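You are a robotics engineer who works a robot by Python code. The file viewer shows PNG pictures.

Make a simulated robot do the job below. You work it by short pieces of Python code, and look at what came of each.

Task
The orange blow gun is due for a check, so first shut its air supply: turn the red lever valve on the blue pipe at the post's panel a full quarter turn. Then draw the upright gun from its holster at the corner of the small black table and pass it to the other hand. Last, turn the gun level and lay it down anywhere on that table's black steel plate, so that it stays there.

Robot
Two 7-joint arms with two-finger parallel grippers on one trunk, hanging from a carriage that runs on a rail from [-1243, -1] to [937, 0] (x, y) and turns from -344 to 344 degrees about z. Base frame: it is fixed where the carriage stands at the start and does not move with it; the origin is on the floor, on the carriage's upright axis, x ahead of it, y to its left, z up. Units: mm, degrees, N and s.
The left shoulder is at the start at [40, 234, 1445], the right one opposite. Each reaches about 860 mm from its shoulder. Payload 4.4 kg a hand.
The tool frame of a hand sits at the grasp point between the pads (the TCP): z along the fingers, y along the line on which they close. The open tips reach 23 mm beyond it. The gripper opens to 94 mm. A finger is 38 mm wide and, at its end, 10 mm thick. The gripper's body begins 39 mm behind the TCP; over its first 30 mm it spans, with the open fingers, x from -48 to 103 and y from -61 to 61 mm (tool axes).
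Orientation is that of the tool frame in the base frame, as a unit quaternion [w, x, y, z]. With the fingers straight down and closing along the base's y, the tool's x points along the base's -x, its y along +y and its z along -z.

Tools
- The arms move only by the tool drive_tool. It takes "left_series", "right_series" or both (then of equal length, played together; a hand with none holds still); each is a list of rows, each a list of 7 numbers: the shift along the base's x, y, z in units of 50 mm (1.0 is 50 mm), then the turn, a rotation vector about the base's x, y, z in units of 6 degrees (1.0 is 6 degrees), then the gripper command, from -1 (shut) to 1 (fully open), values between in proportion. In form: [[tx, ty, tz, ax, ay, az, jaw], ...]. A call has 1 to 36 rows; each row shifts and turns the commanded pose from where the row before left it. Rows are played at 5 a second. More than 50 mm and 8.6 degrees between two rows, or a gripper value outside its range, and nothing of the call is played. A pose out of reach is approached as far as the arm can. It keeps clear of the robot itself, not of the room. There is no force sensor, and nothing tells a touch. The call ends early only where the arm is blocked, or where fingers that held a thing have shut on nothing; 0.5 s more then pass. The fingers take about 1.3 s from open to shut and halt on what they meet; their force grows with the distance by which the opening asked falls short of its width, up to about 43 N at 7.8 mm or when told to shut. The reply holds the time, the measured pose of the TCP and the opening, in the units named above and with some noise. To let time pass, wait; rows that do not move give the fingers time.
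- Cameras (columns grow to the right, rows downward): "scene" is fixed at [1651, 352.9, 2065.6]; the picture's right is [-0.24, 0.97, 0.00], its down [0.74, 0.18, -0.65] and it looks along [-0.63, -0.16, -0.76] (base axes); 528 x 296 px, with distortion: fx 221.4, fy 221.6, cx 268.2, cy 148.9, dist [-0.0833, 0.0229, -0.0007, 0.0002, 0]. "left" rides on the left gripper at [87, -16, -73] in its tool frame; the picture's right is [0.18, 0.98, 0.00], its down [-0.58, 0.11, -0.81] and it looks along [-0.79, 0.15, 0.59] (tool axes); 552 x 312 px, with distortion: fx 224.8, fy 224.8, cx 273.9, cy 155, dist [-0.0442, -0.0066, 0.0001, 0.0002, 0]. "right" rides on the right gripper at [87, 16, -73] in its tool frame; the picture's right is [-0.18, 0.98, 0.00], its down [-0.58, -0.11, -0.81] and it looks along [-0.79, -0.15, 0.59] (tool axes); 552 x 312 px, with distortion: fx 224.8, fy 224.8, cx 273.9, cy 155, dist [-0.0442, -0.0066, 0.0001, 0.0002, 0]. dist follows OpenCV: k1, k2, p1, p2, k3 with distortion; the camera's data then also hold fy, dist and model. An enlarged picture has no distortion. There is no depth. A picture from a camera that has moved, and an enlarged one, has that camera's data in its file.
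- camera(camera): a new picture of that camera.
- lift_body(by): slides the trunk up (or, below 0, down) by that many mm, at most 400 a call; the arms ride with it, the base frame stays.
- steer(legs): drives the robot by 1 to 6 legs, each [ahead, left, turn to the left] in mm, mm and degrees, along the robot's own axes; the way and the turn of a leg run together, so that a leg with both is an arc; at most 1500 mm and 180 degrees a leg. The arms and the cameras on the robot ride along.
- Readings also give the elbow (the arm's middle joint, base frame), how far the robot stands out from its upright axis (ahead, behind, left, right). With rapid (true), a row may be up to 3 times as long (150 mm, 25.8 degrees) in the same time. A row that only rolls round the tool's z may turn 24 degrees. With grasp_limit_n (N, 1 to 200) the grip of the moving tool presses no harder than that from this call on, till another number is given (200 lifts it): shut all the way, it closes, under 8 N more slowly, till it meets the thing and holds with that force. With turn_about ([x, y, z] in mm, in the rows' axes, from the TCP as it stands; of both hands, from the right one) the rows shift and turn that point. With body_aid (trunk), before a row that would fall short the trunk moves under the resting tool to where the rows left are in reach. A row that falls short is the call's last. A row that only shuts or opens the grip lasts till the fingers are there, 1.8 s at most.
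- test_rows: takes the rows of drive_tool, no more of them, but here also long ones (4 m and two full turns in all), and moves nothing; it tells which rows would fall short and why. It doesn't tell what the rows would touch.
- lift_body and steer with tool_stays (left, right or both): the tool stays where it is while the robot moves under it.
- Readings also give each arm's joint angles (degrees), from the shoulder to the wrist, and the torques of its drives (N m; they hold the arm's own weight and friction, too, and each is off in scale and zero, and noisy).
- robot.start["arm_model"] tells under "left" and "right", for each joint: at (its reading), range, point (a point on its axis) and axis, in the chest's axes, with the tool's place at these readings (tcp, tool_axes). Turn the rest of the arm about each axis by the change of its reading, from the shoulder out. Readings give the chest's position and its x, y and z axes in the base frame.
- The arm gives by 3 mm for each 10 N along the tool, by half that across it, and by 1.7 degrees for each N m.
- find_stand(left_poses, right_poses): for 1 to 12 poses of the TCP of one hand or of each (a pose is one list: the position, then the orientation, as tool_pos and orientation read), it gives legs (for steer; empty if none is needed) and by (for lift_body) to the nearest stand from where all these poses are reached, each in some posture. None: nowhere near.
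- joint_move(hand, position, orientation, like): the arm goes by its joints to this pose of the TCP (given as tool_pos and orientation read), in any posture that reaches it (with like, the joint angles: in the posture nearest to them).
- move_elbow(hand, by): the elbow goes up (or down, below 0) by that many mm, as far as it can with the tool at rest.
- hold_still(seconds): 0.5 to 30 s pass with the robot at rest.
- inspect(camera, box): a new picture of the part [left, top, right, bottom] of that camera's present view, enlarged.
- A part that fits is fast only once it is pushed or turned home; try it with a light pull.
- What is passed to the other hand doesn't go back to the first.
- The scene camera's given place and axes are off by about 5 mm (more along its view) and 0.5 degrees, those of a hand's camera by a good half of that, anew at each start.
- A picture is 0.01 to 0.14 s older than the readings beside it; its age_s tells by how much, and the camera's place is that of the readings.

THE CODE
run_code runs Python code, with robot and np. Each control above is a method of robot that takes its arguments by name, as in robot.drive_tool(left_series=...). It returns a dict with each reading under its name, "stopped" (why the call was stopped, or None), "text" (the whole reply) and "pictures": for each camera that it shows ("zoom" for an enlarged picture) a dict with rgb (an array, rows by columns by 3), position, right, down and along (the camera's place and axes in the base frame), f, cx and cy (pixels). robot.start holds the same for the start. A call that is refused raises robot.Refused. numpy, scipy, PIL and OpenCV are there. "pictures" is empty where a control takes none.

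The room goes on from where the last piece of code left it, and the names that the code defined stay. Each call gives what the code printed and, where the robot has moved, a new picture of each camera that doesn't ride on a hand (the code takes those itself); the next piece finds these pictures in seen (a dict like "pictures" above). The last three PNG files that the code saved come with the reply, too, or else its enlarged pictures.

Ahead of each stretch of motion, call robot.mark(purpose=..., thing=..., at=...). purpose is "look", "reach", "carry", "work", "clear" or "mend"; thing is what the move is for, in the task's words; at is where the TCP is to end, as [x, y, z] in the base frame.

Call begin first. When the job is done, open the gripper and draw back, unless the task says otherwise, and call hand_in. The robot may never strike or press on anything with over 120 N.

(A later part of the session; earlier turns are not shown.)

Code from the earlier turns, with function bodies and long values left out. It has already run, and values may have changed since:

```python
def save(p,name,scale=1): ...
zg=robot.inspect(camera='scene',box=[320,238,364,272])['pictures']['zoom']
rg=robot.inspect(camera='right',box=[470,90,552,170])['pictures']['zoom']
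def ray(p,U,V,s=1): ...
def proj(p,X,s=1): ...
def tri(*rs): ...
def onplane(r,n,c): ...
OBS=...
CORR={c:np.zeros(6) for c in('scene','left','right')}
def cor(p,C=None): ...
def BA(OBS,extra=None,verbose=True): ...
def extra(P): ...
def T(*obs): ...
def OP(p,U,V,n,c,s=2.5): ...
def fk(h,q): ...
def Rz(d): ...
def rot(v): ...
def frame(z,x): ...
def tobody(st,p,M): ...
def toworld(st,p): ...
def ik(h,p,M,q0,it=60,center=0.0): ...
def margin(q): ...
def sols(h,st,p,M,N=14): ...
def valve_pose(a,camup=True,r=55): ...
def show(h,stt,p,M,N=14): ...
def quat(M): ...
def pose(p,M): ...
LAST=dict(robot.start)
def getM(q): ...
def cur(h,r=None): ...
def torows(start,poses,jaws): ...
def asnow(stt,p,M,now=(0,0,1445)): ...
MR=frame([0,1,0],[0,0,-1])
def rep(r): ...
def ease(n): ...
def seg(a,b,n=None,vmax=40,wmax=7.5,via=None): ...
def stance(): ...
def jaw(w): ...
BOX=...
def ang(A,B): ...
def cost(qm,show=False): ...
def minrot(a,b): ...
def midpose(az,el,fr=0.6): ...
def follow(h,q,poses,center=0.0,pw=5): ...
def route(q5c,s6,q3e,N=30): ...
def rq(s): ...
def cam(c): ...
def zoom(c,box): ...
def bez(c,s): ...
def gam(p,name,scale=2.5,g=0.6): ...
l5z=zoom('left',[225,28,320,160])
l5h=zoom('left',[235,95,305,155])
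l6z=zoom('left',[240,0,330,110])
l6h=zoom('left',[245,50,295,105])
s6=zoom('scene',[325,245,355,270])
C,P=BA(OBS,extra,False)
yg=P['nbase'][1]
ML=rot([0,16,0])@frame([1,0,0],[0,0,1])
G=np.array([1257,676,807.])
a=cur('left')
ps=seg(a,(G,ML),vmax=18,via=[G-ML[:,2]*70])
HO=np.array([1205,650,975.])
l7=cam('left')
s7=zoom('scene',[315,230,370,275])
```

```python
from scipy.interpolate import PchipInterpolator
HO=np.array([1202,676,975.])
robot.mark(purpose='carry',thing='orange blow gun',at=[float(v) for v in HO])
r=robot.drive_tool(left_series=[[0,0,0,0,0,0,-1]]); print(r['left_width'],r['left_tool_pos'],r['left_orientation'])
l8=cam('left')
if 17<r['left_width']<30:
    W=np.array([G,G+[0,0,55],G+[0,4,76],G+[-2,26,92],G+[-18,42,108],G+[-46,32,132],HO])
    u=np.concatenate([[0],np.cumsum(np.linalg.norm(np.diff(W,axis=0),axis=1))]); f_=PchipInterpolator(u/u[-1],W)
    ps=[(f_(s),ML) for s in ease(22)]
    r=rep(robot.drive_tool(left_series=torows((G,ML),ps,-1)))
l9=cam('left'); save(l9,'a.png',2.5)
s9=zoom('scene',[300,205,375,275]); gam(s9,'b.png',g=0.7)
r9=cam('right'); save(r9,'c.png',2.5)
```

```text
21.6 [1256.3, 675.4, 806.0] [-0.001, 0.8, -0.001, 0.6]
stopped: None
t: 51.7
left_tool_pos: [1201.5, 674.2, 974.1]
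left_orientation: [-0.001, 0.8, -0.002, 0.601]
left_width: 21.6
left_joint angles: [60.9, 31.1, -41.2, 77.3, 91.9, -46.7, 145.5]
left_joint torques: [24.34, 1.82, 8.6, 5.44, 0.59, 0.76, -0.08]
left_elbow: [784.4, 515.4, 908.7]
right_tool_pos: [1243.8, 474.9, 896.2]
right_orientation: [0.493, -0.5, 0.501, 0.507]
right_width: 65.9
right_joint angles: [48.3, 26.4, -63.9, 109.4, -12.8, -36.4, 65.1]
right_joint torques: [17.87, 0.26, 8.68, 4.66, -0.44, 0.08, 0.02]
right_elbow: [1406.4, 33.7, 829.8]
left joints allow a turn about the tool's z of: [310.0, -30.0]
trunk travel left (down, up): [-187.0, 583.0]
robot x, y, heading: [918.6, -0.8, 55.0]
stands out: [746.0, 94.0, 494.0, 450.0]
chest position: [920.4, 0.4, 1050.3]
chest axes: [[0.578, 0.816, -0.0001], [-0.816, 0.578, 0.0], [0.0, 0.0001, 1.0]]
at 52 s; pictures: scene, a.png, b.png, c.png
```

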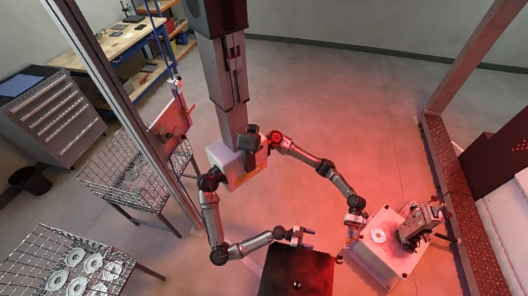

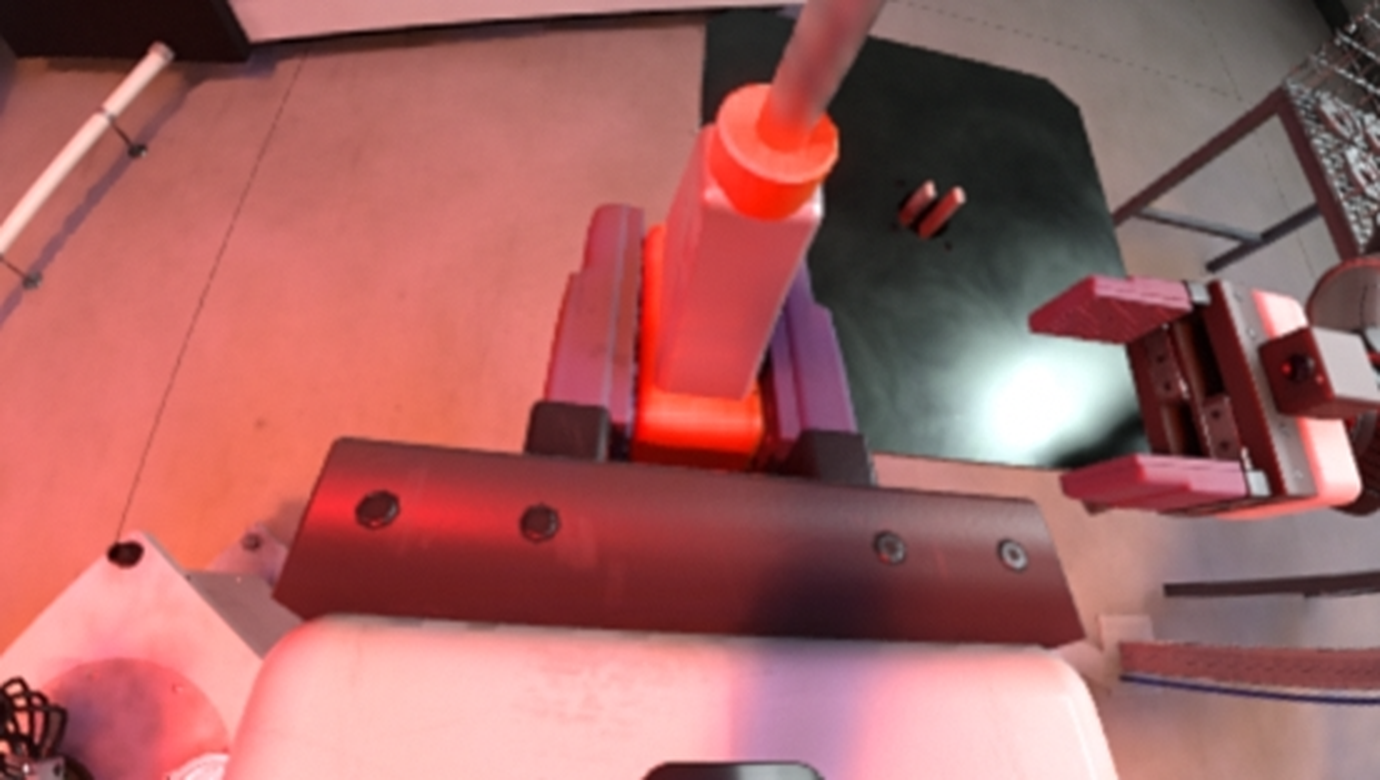

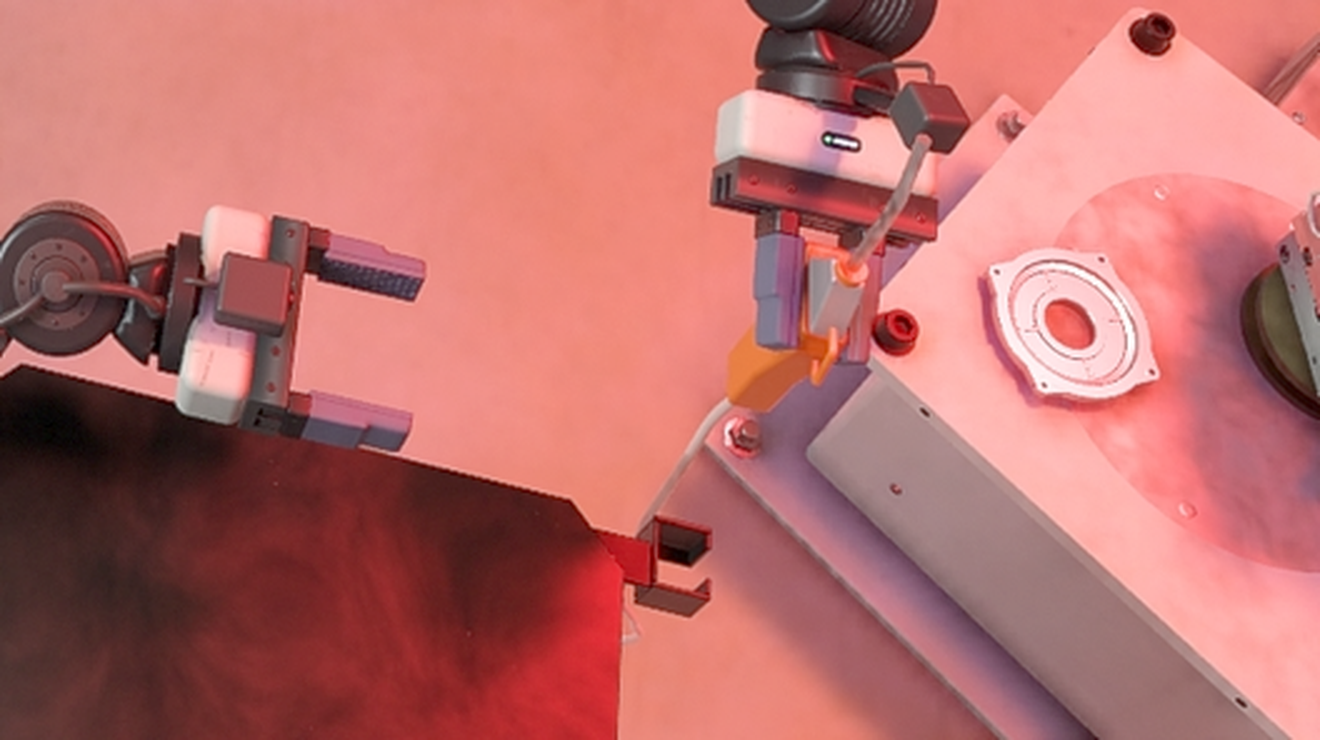

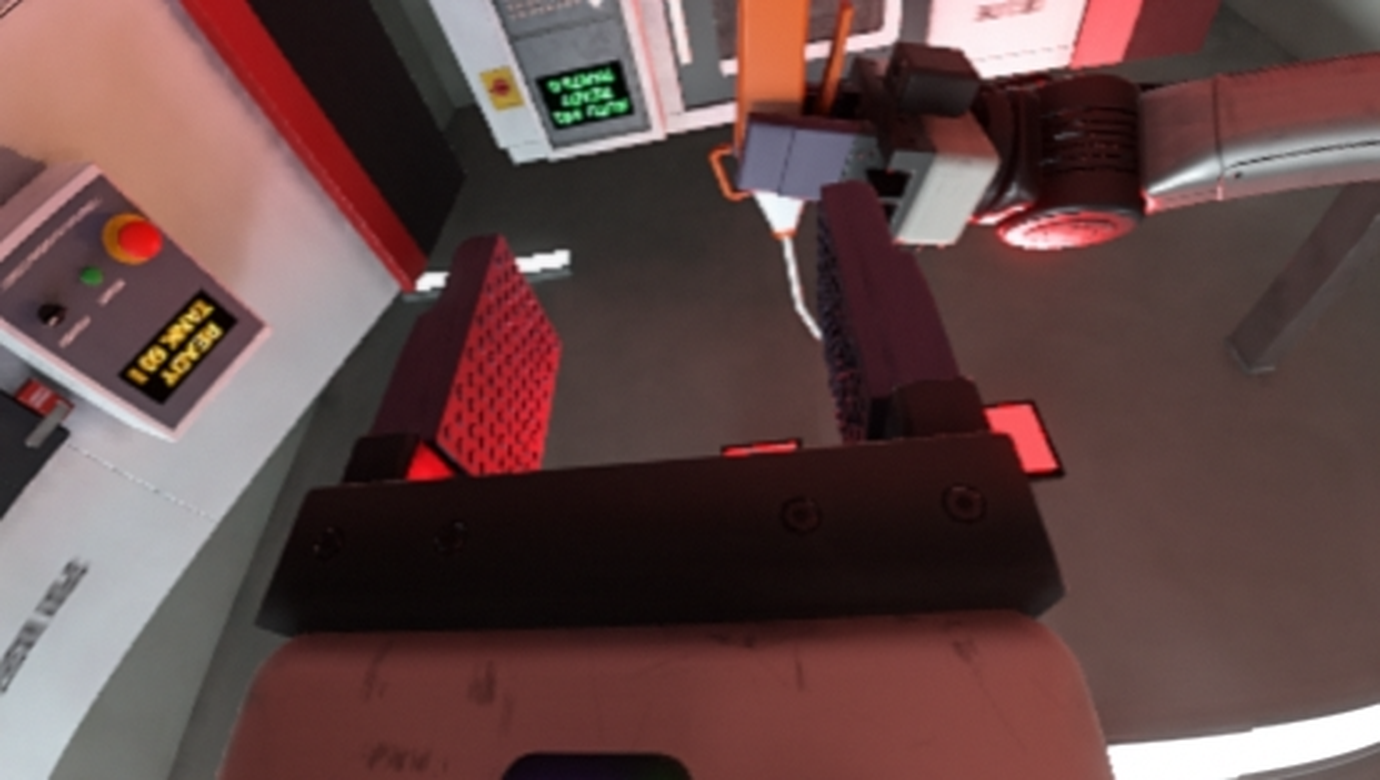

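```python
r9z=zoom('right',[270,0,360,140])
print([OP(r9,*uv,[0,1,0],664) for uv in[(739,2),(736,140),(808,2),(804,110),(845,3)]])
a=cur('right'); MRg=rot([0,4,0])@MR
PRER=np.array([1203,612,882.])
robot.mark(purpose='reach',thing='orange blow gun',at=[1203,661,882])
r=rep(robot.drive_tool(right_series=torows(a,seg(a,(PRER,MRg),vmax=22,via=[PRER-[0,50,0]]),jaw(66))))
r10=cam('right'); save(r10,'a.png',2.5)
r10z=zoom('right',[200,0,340,130]); save(r10z,'b.png',2.5)
s10=zoom('scene',[325,220,370,255]); gam(s10,'c.png',g=0.7)
```

```text
[array([1216.8,  664. ,  894.5]), array([1225.7,  664. ,  955.3]), array([1188.7,  664. ,  899.8]), array([1192. ,  664. ,  946.3]), array([1173.5,  664. ,  902.9])]
stopped: None
t: 54.8
left_tool_pos: [1201.9, 675.9, 973.9]
left_orientation: [-0.001, 0.8, -0.001, 0.6]
left_width: 21.6
left_joint angles: [60.8, 31.0, -41.3, 77.2, 91.9, -46.7, 145.5]
left_joint torques: [25.29, 1.76, 8.83, 5.49, 0.66, 0.76, -0.13]
left_elbow: [784.1, 513.6, 909.4]
right_tool_pos: [1203.0, 613.0, 881.8]
right_orientation: [0.483, -0.484, 0.516, 0.516]
right_width: 65.9
right_joint angles: [53.0, 4.8, -62.2, 78.7, -17.7, -27.2, 67.1]
right_joint torques: [21.27, -3.11, 7.93, 5.74, -0.28, 0.11, 0.02]
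right_elbow: [1316.6, 145.8, 834.3]
right joints allow a turn about the tool's z of: [120.0, -330.0]
trunk travel left (down, up): [-187.0, 583.0]
robot x, y, heading: [918.6, -0.8, 55.0]
stands out: [747.0, 94.0, 493.0, 315.0]
chest position: [920.5, 0.5, 1050.0]
chest axes: [[0.578, 0.816, 0.0], [-0.816, 0.578, 0.0], [0.0, 0.0, 1.0]]
at 55 s; pictures: scene, a.png, b.png, c.png
```

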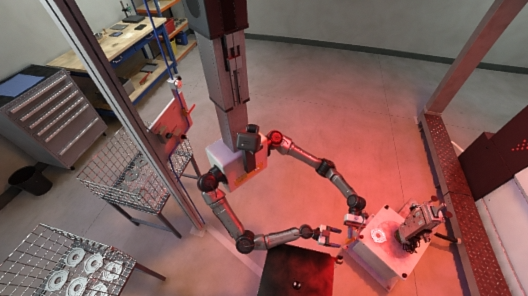

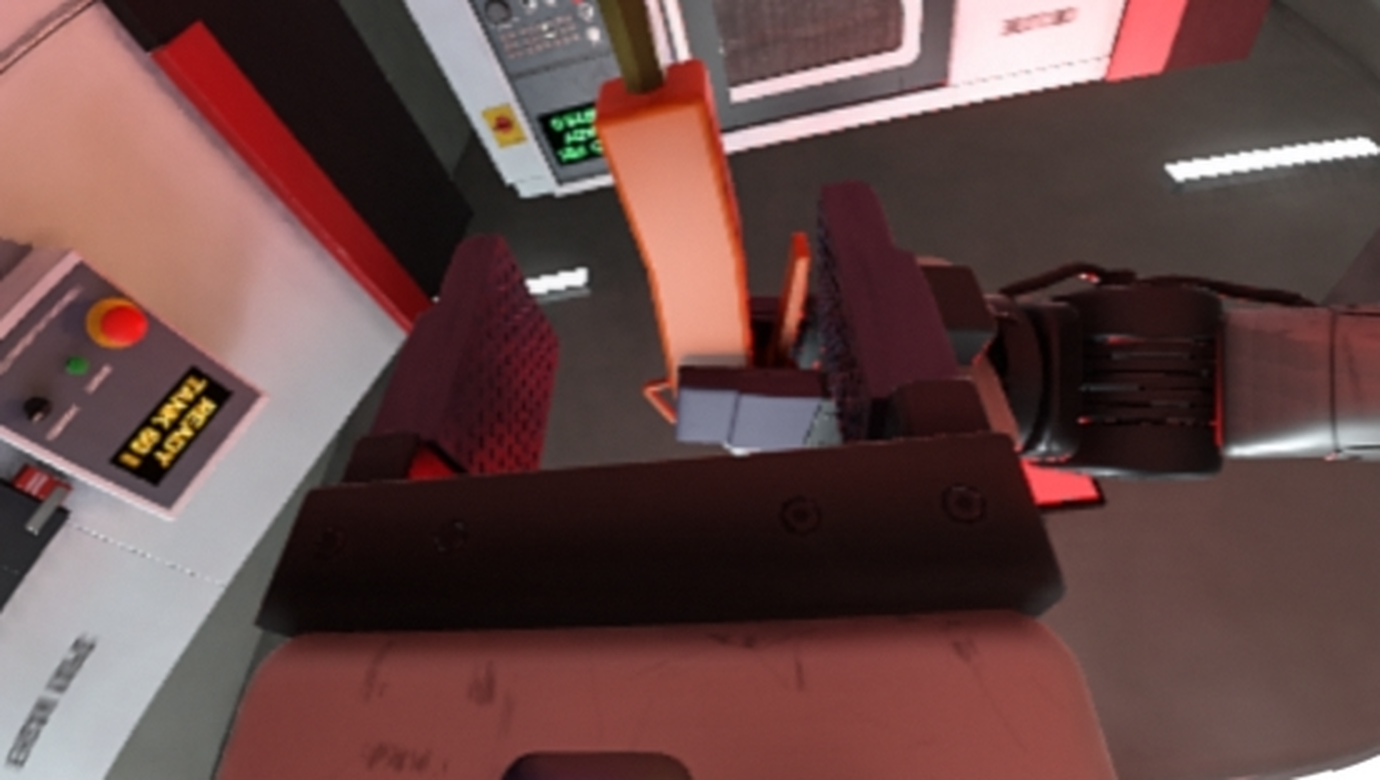

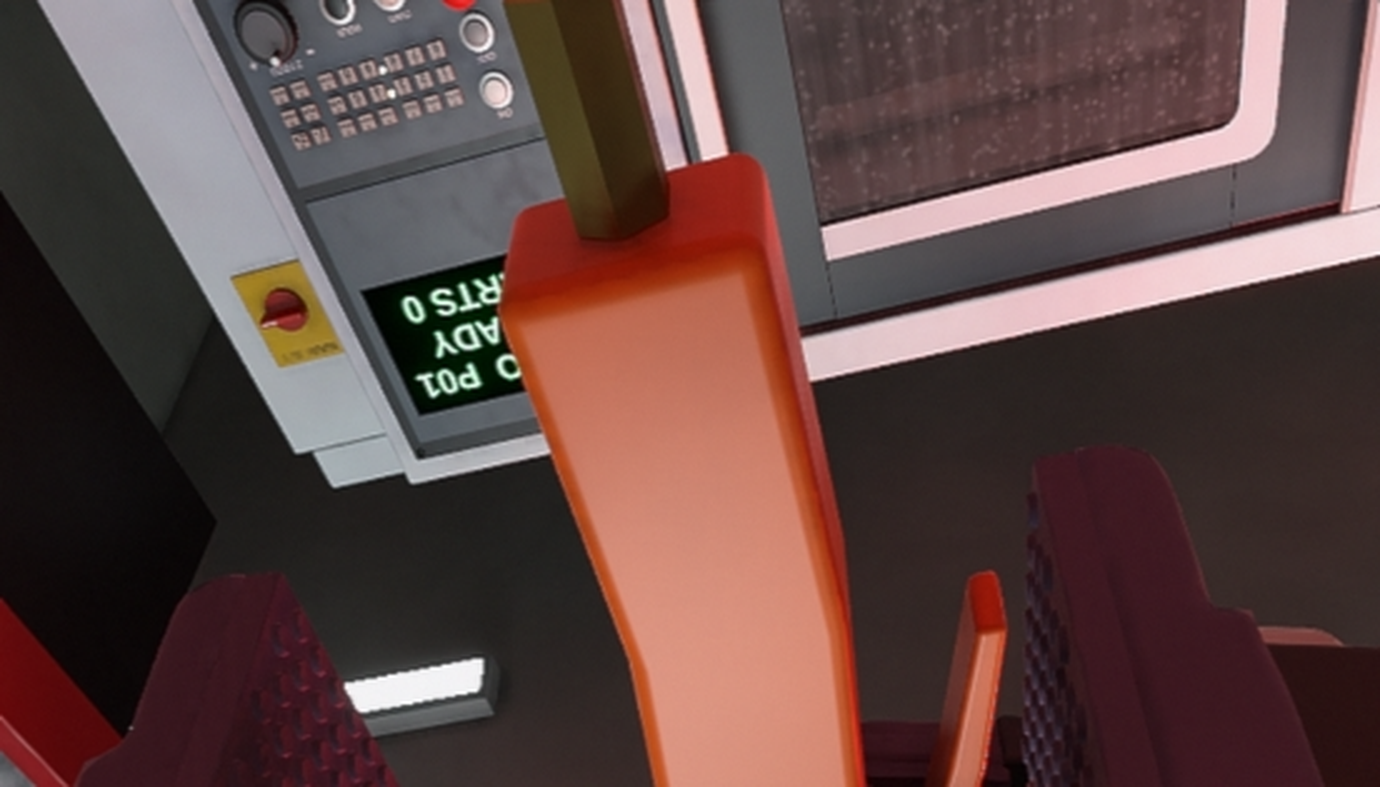

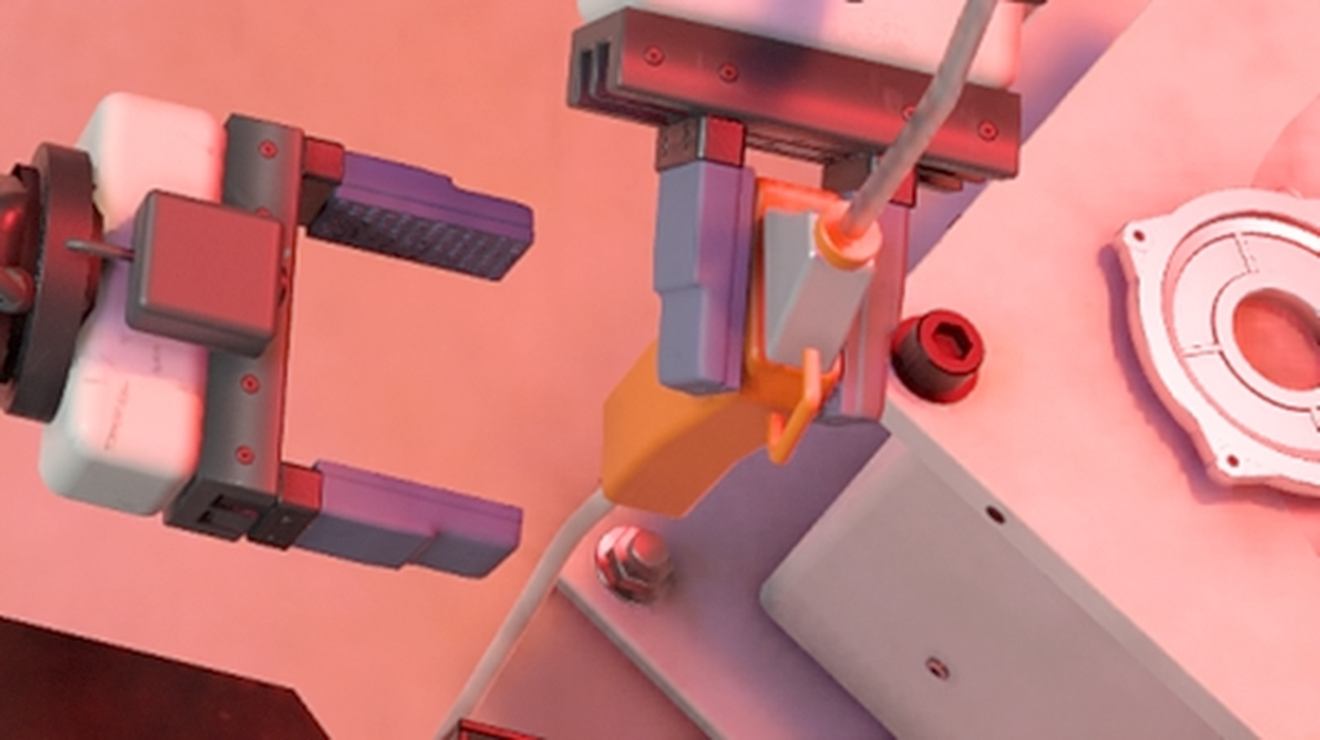

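```python
print('back',[OP(r10z,*uv,[0,1,0],666) for uv in[(501,310),(545,440),(590,565),(629,662),(652,785)]])
print('front',[OP(r10z,*uv,[0,1,0],666.5) for uv in[(762,250),(800,430),(845,620),(862,785)]])
print('front far',[OP(r10z,*uv,[0,1,0],685) for uv in[(765,168),(805,350),(843,545)]])
print('trigger tip',OP(r10z,990,630,[0,1,0],670),'fitting',OP(r10z,620,212,[0,1,0],675.5))
print('handle corner',T((r10z,503,308),(s10,606,500)),T((r10z,521,215),(s10,682,516)))
print('hook',T((r10,648,388),(s10,778,455)))
print(cor(r10z)['position'],r10z['position'])
p,M=cur('right')
# check of the corrected camera against the hand's own pads
for C_ in (CORR,{'right':np.zeros(6)}):
    q_=cor(r10z,C_); print([ (onplane(ray(q_,*uv,2.5),M[:,2],p@M[:,2]+23)-p)@M for uv in[(283,575),(1036,462)]])
```

```text
back [array([1216. ,  666. ,  852.1]), array([1216.7,  666. ,  866.8]), array([1217.3,  666. ,  883.8]), array([1217.3,  666. ,  899.5]), array([1221. ,  666. ,  922.4])]
front [array([1189.5,  666.5,  852.9]), array([1189.7,  666.5,  872.7]), array([1189.4,  666.5,  899.9]), array([1192. ,  666.5,  930.2])]
front far [array([1189. ,  685. ,  853.7]), array([1188.8,  685. ,  874.5]), array([1189.1,  685. ,  902.9])]
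trigger tip [1171.9  670.   909. ] fitting [1203.4  675.5  850.1]
handle corner (array([1215.8,  666.5,  852.2]), array([0.1, 0.1])) (array([1215.6,  686. ,  852.4]), array([0.3, 0.3]))
hook (array([1238.5,  675.9,  968.6]), array([1., 1.]))
[1178.1  538.8  790.8] [1180.6  538.3  795.2]
[array([ 23.5, -34.3,  23. ]), array([23.1, 33.3, 23. ])]
[array([ 19.3, -36.5,  23. ]), array([18.4, 31.2, 23. ])]
at 55 s; pictures: none, as the robot has not moved
```

```python
GR=np.array([1203,660.3,881.5])
robot.mark(purpose='reach',thing='orange blow gun',at=[float(v) for v in GR])
r=rep(robot.drive_tool(right_series=torows((PRER,MRg),seg((PRER,MRg),(GR,MR),vmax=13),jaw(52))))
r11=cam('right'); save(r11,'a.png',2.5)
s11=zoom('scene',[325,220,370,255]); gam(s11,'c.png',g=0.7)
```

```text
stopped: None
t: 56.2
left_tool_pos: [1201.6, 675.7, 973.7]
left_orientation: [0.0, 0.8, -0.002, 0.6]
left_width: 21.6
left_joint angles: [60.8, 31.0, -41.3, 77.2, 91.9, -46.7, 145.5]
left_joint torques: [24.75, 1.31, 8.97, 5.85, 0.65, 0.75, -0.01]
left_elbow: [784.1, 513.6, 909.4]
right_tool_pos: [1202.6, 659.6, 880.9]
right_orientation: [0.499, -0.498, 0.5, 0.502]
right_width: 51.6
right_joint angles: [56.4, -2.2, -60.5, 63.8, -21.3, -19.8, 66.4]
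right_joint torques: [22.58, -4.51, 6.85, 6.62, -0.19, -0.04, -0.03]
right_elbow: [1283.7, 180.8, 855.3]
right joints allow a turn about the tool's z of: [130.0, -330.0]
trunk travel left (down, up): [-187.0, 583.0]
robot x, y, heading: [918.6, -0.8, 55.0]
stands out: [746.0, 94.0, 493.0, 300.0]
chest position: [920.3, 0.2, 1050.0]
chest axes: [[0.578, 0.816, -0.0003], [-0.816, 0.578, 0.0], [0.0001, 0.0002, 1.0]]
at 56 s; pictures: scene, a.png, c.png
```

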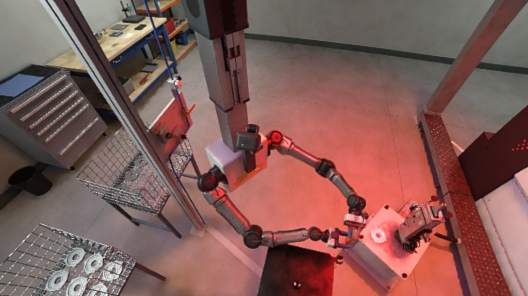

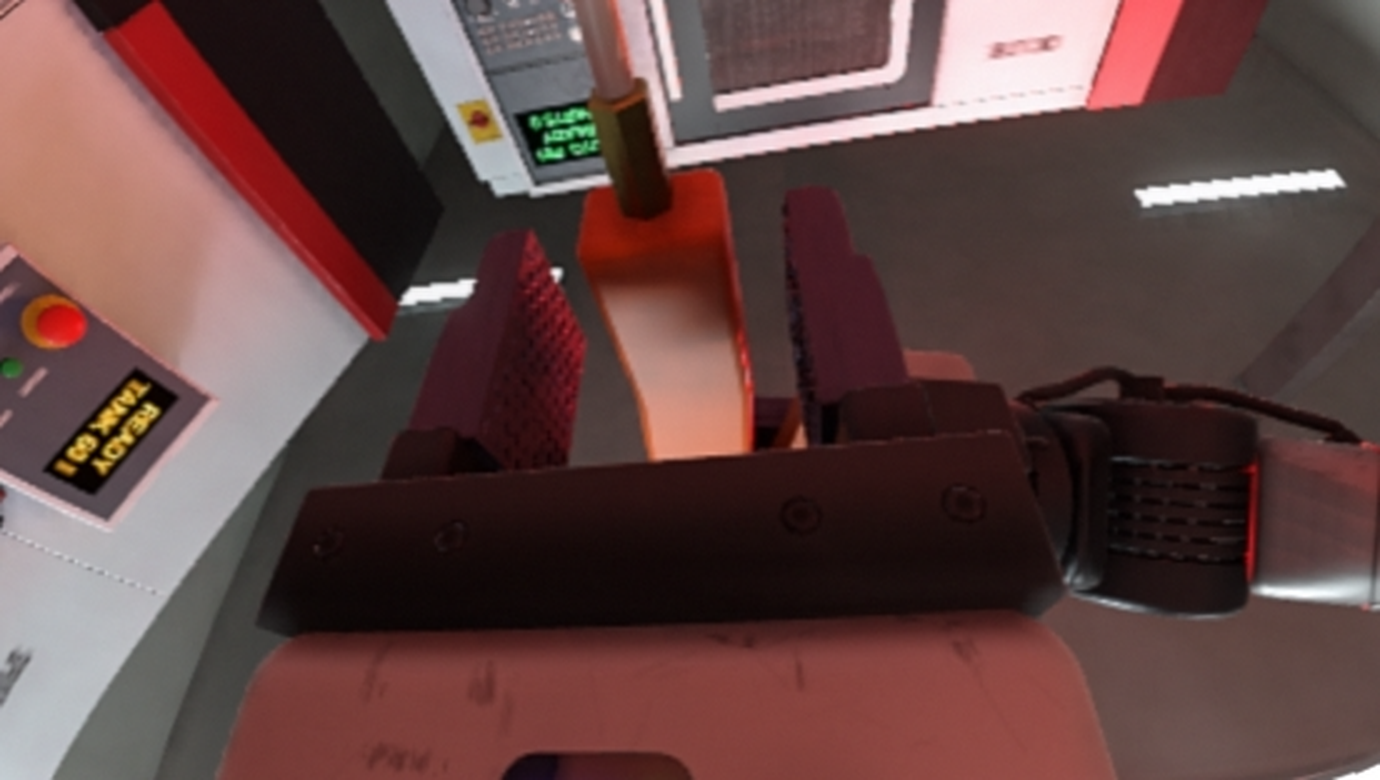

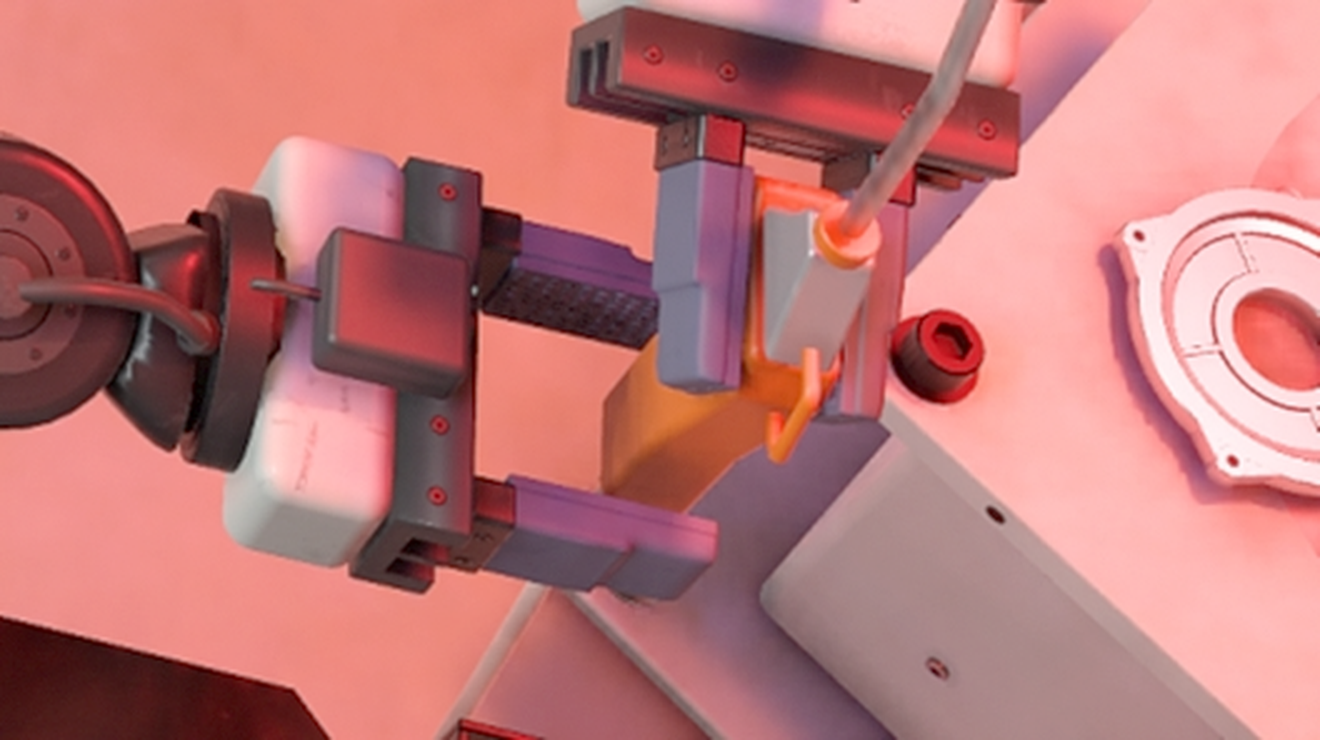

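```python
robot.mark(purpose='reach',thing='orange blow gun',at=[float(v) for v in GR])
r=robot.drive_tool(right_series=[[0,0,0,0,0,0,-1]]); print(r['right_width'],r['right_tool_pos'],r['right_orientation'],r['left_tool_pos'])
r12=cam('right')
if 24<r['right_width']<31:
    LB=np.array([1085,690,995.])
    robot.mark(purpose='clear',thing='orange blow gun',at=[float(v) for v in LB])
    rows=[[0,0,0,0,0,0,jaw(60)]]+torows((HO,ML),seg((HO,ML),(LB,ML),vmax=24,via=[HO+[-70,0,5]]),1)
    print(robot.test_rows(left_series=rows)['text'])
    r=rep(robot.drive_tool(left_series=rows))
r13=cam('right'); save({'rgb':np.vstack([r12['rgb'],r13['rgb']])},'a.png',2)
l13=cam('left'); save(l13,'b.png',2.5)
s13=zoom('scene',[325,220,370,255]); gam(s13,'c.png',g=0.7)
```

```text
27.5 [1202.7, 659.7, 880.5] [-0.499, 0.502, -0.5, -0.499] [1202.3, 675.7, 974.1]
every row is in reach
stopped: None
t: 60.4
left_tool_pos: [1083.7, 687.7, 993.0]
left_orientation: [0.0, 0.799, -0.002, 0.601]
left_width: 93.9
left_joint angles: [54.4, 44.6, -33.3, 87.5, 100.4, -51.7, 143.5]
left_joint torques: [20.79, 4.34, 8.51, 4.76, 0.53, 0.44, -0.03]
left_elbow: [688.0, 511.2, 914.1]
right_tool_pos: [1202.9, 659.8, 880.5]
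right_orientation: [-0.499, 0.501, -0.5, -0.499]
right_width: 27.5
right_joint angles: [56.7, -2.0, -61.1, 63.9, -20.5, -20.2, 66.0]
right_joint torques: [23.34, -4.79, 7.1, 6.72, -0.3, 0.21, 0.04]
right_elbow: [1285.8, 179.5, 858.8]
left joints allow a turn about the tool's z of: [310.0, -30.0]
trunk travel left (down, up): [-187.0, 583.0]
robot x, y, heading: [918.6, -0.8, 55.0]
stands out: [735.0, 94.0, 567.0, 300.0]
chest position: [920.3, 0.4, 1050.0]
chest axes: [[0.578, 0.816, -0.0002], [-0.816, 0.578, 0.0001], [0.0002, 0.0001, 1.0]]
at 60 s; pictures: scene, a.png, b.png, c.png
```

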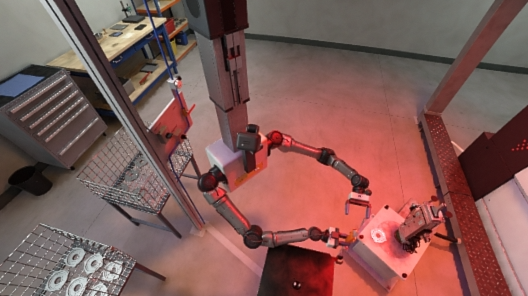

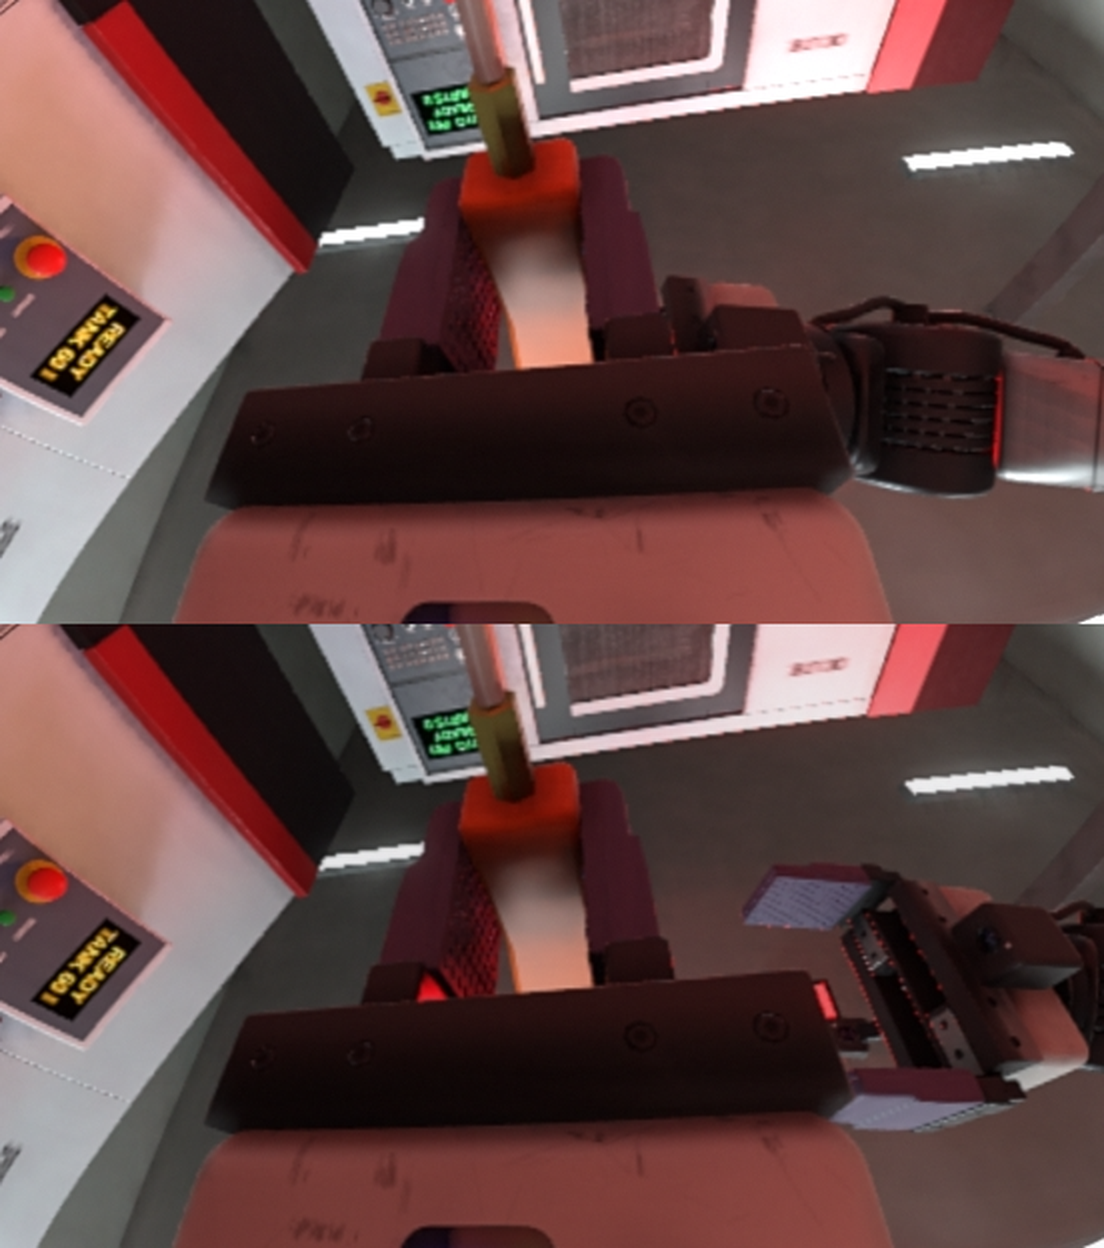

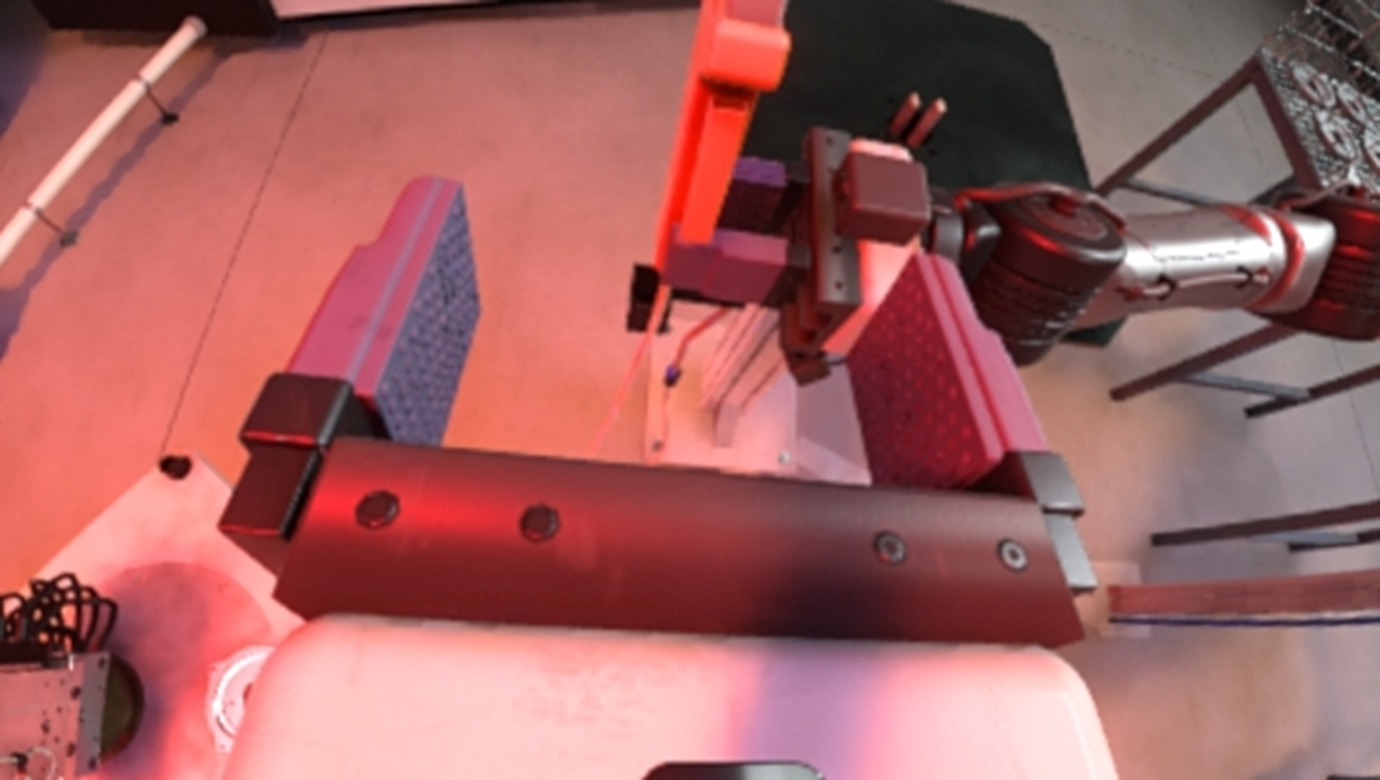

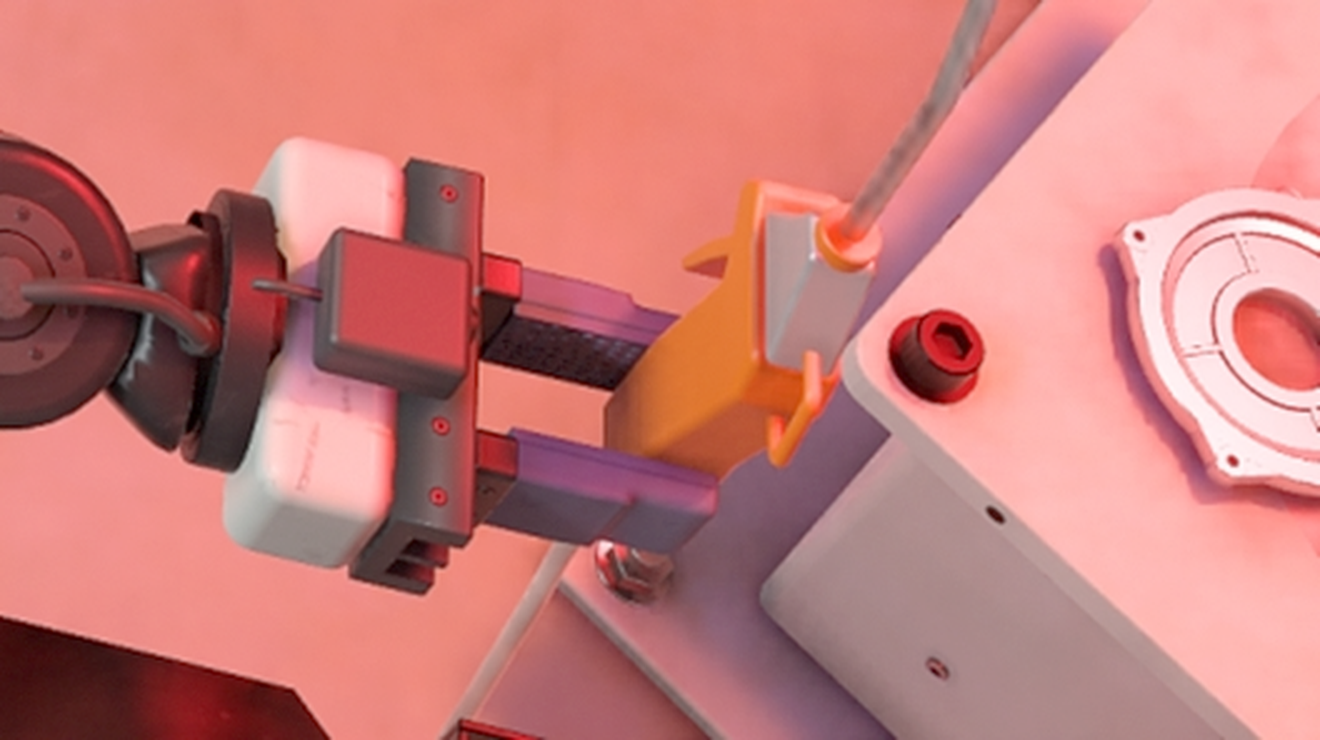

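```python
now=stance(); MLAY=Rz(10)@frame([0,0,-1],[-1,0,0]); HOV=np.array([1345,528,800.])
ps=seg((GR,MR),(HOV,MLAY),vmax=18,wmax=5.2,via=[[1205,530,890],[1320,528,865]])
GUN=np.array([[52,0,16],[28,14,27],[28,-14,27],[-100,36,20],[-100,-36,27],[-252,18,19],[-252,-18,19]])
Q,w=follow('right',LAST['right_joint angles'],[tobody(now,*x) for x in ps],5,3)
for (p,M),q in list(zip(ps,Q))[::3]+[(ps[-1],Q[-1])]: print(p,round((GUN@M.T+p)[:,2].min()),round((BOX@M.T+p)[:,2].min()),q,toworld(now,fk('right',q)[2][3]))
t1=robot.test_rows(right_series=torows((GR,MR),ps+[(HOV-[0,0,28],MLAY),(HOV+[-20,-20,100],MLAY)],-1))['text'];print(len(ps),t1)
if 'every row' in t1:
    robot.mark(purpose='carry',thing='orange blow gun',at=[1345,528,775])
    r=rep(robot.drive_tool(right_series=torows((GR,MR),ps,-1)))
    r14=cam('right'); save(r14,'a.png',2.5)
    l14=cam('left'); l14z=zoom('left',[270,0,400,135]); gam(l14z,'b.png',g=0.7)
    s14=zoom('scene',[285,245,345,296]); gam(s14,'c.png',g=0.7)
```

```text
[1203.1  656.1  881.8] 830 772 [ 56.7  -1.6 -61.5  65.5 -19.2 -22.3  65.8] [1289.2  180.3  857.3]
[1207.4  622.2  883.1] 830 774 [ 56.6   2.9 -63.7  77.4  -7.9 -38.9  64.2] [1313.1  164.4  855.2]
[1221.   587.1  881.8] 829 781 [ 55.9   5.3 -61.5  86.1   1.5 -56.5  64.2] [1325.4  153.5  852.1]
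[1241.3  562.   876.9] 826 790 [ 55.9   6.  -57.9  89.1   9.2 -70.6  65.8] [1330.1  150.7  853.2]
[1265.4  545.3  868.3] 822 802 [ 56.6   5.8 -54.1  87.5  16.4 -81.7  68.4] [1331.8  153.5  858.6]
[1290.7  535.2  856. ] 816 812 [ 58.    5.  -50.6  82.1  23.3 -90.2  71.2] [1331.5  160.6  868.2]
[1314.4  530.1  839.9] 803 800 [ 60.2   3.5 -47.8  72.9  29.7 -96.3  73.9] [1328.5  171.7  881.8]
[1333.9  528.2  819.8] 788 788 [  63.2    1.   -45.7   60.    35.7 -100.    76.2] [1320.9  187.3  900.4]
[1344.2  528.   802.1] 775 778 [  66.4   -1.8  -44.9   46.8   40.  -101.    77.1] [1310.1  203.2  920.5]
[1345.  528.  800.] 773 777 [  66.9   -2.1  -45.2   45.1   40.8 -100.9   77.2] [1308.8  205.3  923.7]
26 every row is in reach
stopped: None
t: 66.0
left_tool_pos: [1083.9, 687.8, 992.9]
left_orientation: [-0.001, 0.799, -0.002, 0.601]
left_width: 93.9
left_joint angles: [54.9, 45.0, -34.4, 87.5, 101.1, -51.0, 143.3]
left_joint torques: [20.73, 4.38, 8.63, 4.55, 0.55, 0.52, -0.12]
left_elbow: [685.3, 512.2, 912.0]
right_tool_pos: [1344.9, 528.0, 798.7]
right_orientation: [-0.001, -0.088, 0.996, 0.0]
right_width: 27.5
right_joint angles: [65.7, -3.2, -41.2, 45.2, 36.6, -102.0, 75.9]
right_joint torques: [26.2, -1.12, 4.79, 6.64, -0.06, -0.17, -0.05]
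right_elbow: [1301.1, 206.9, 917.2]
right joints allow a turn about the tool's z of: [110.0, -250.0]
trunk travel left (down, up): [-187.0, 583.0]
robot x, y, heading: [918.6, -0.8, 55.0]
stands out: [729.0, 94.0, 569.0, 300.0]
chest position: [920.3, 0.4, 1050.1]
chest axes: [[0.578, 0.816, -0.0002], [-0.816, 0.578, 0.0001], [0.0001, 0.0001, 1.0]]
at 67 s; pictures: scene, a.png, b.png, c.png
```

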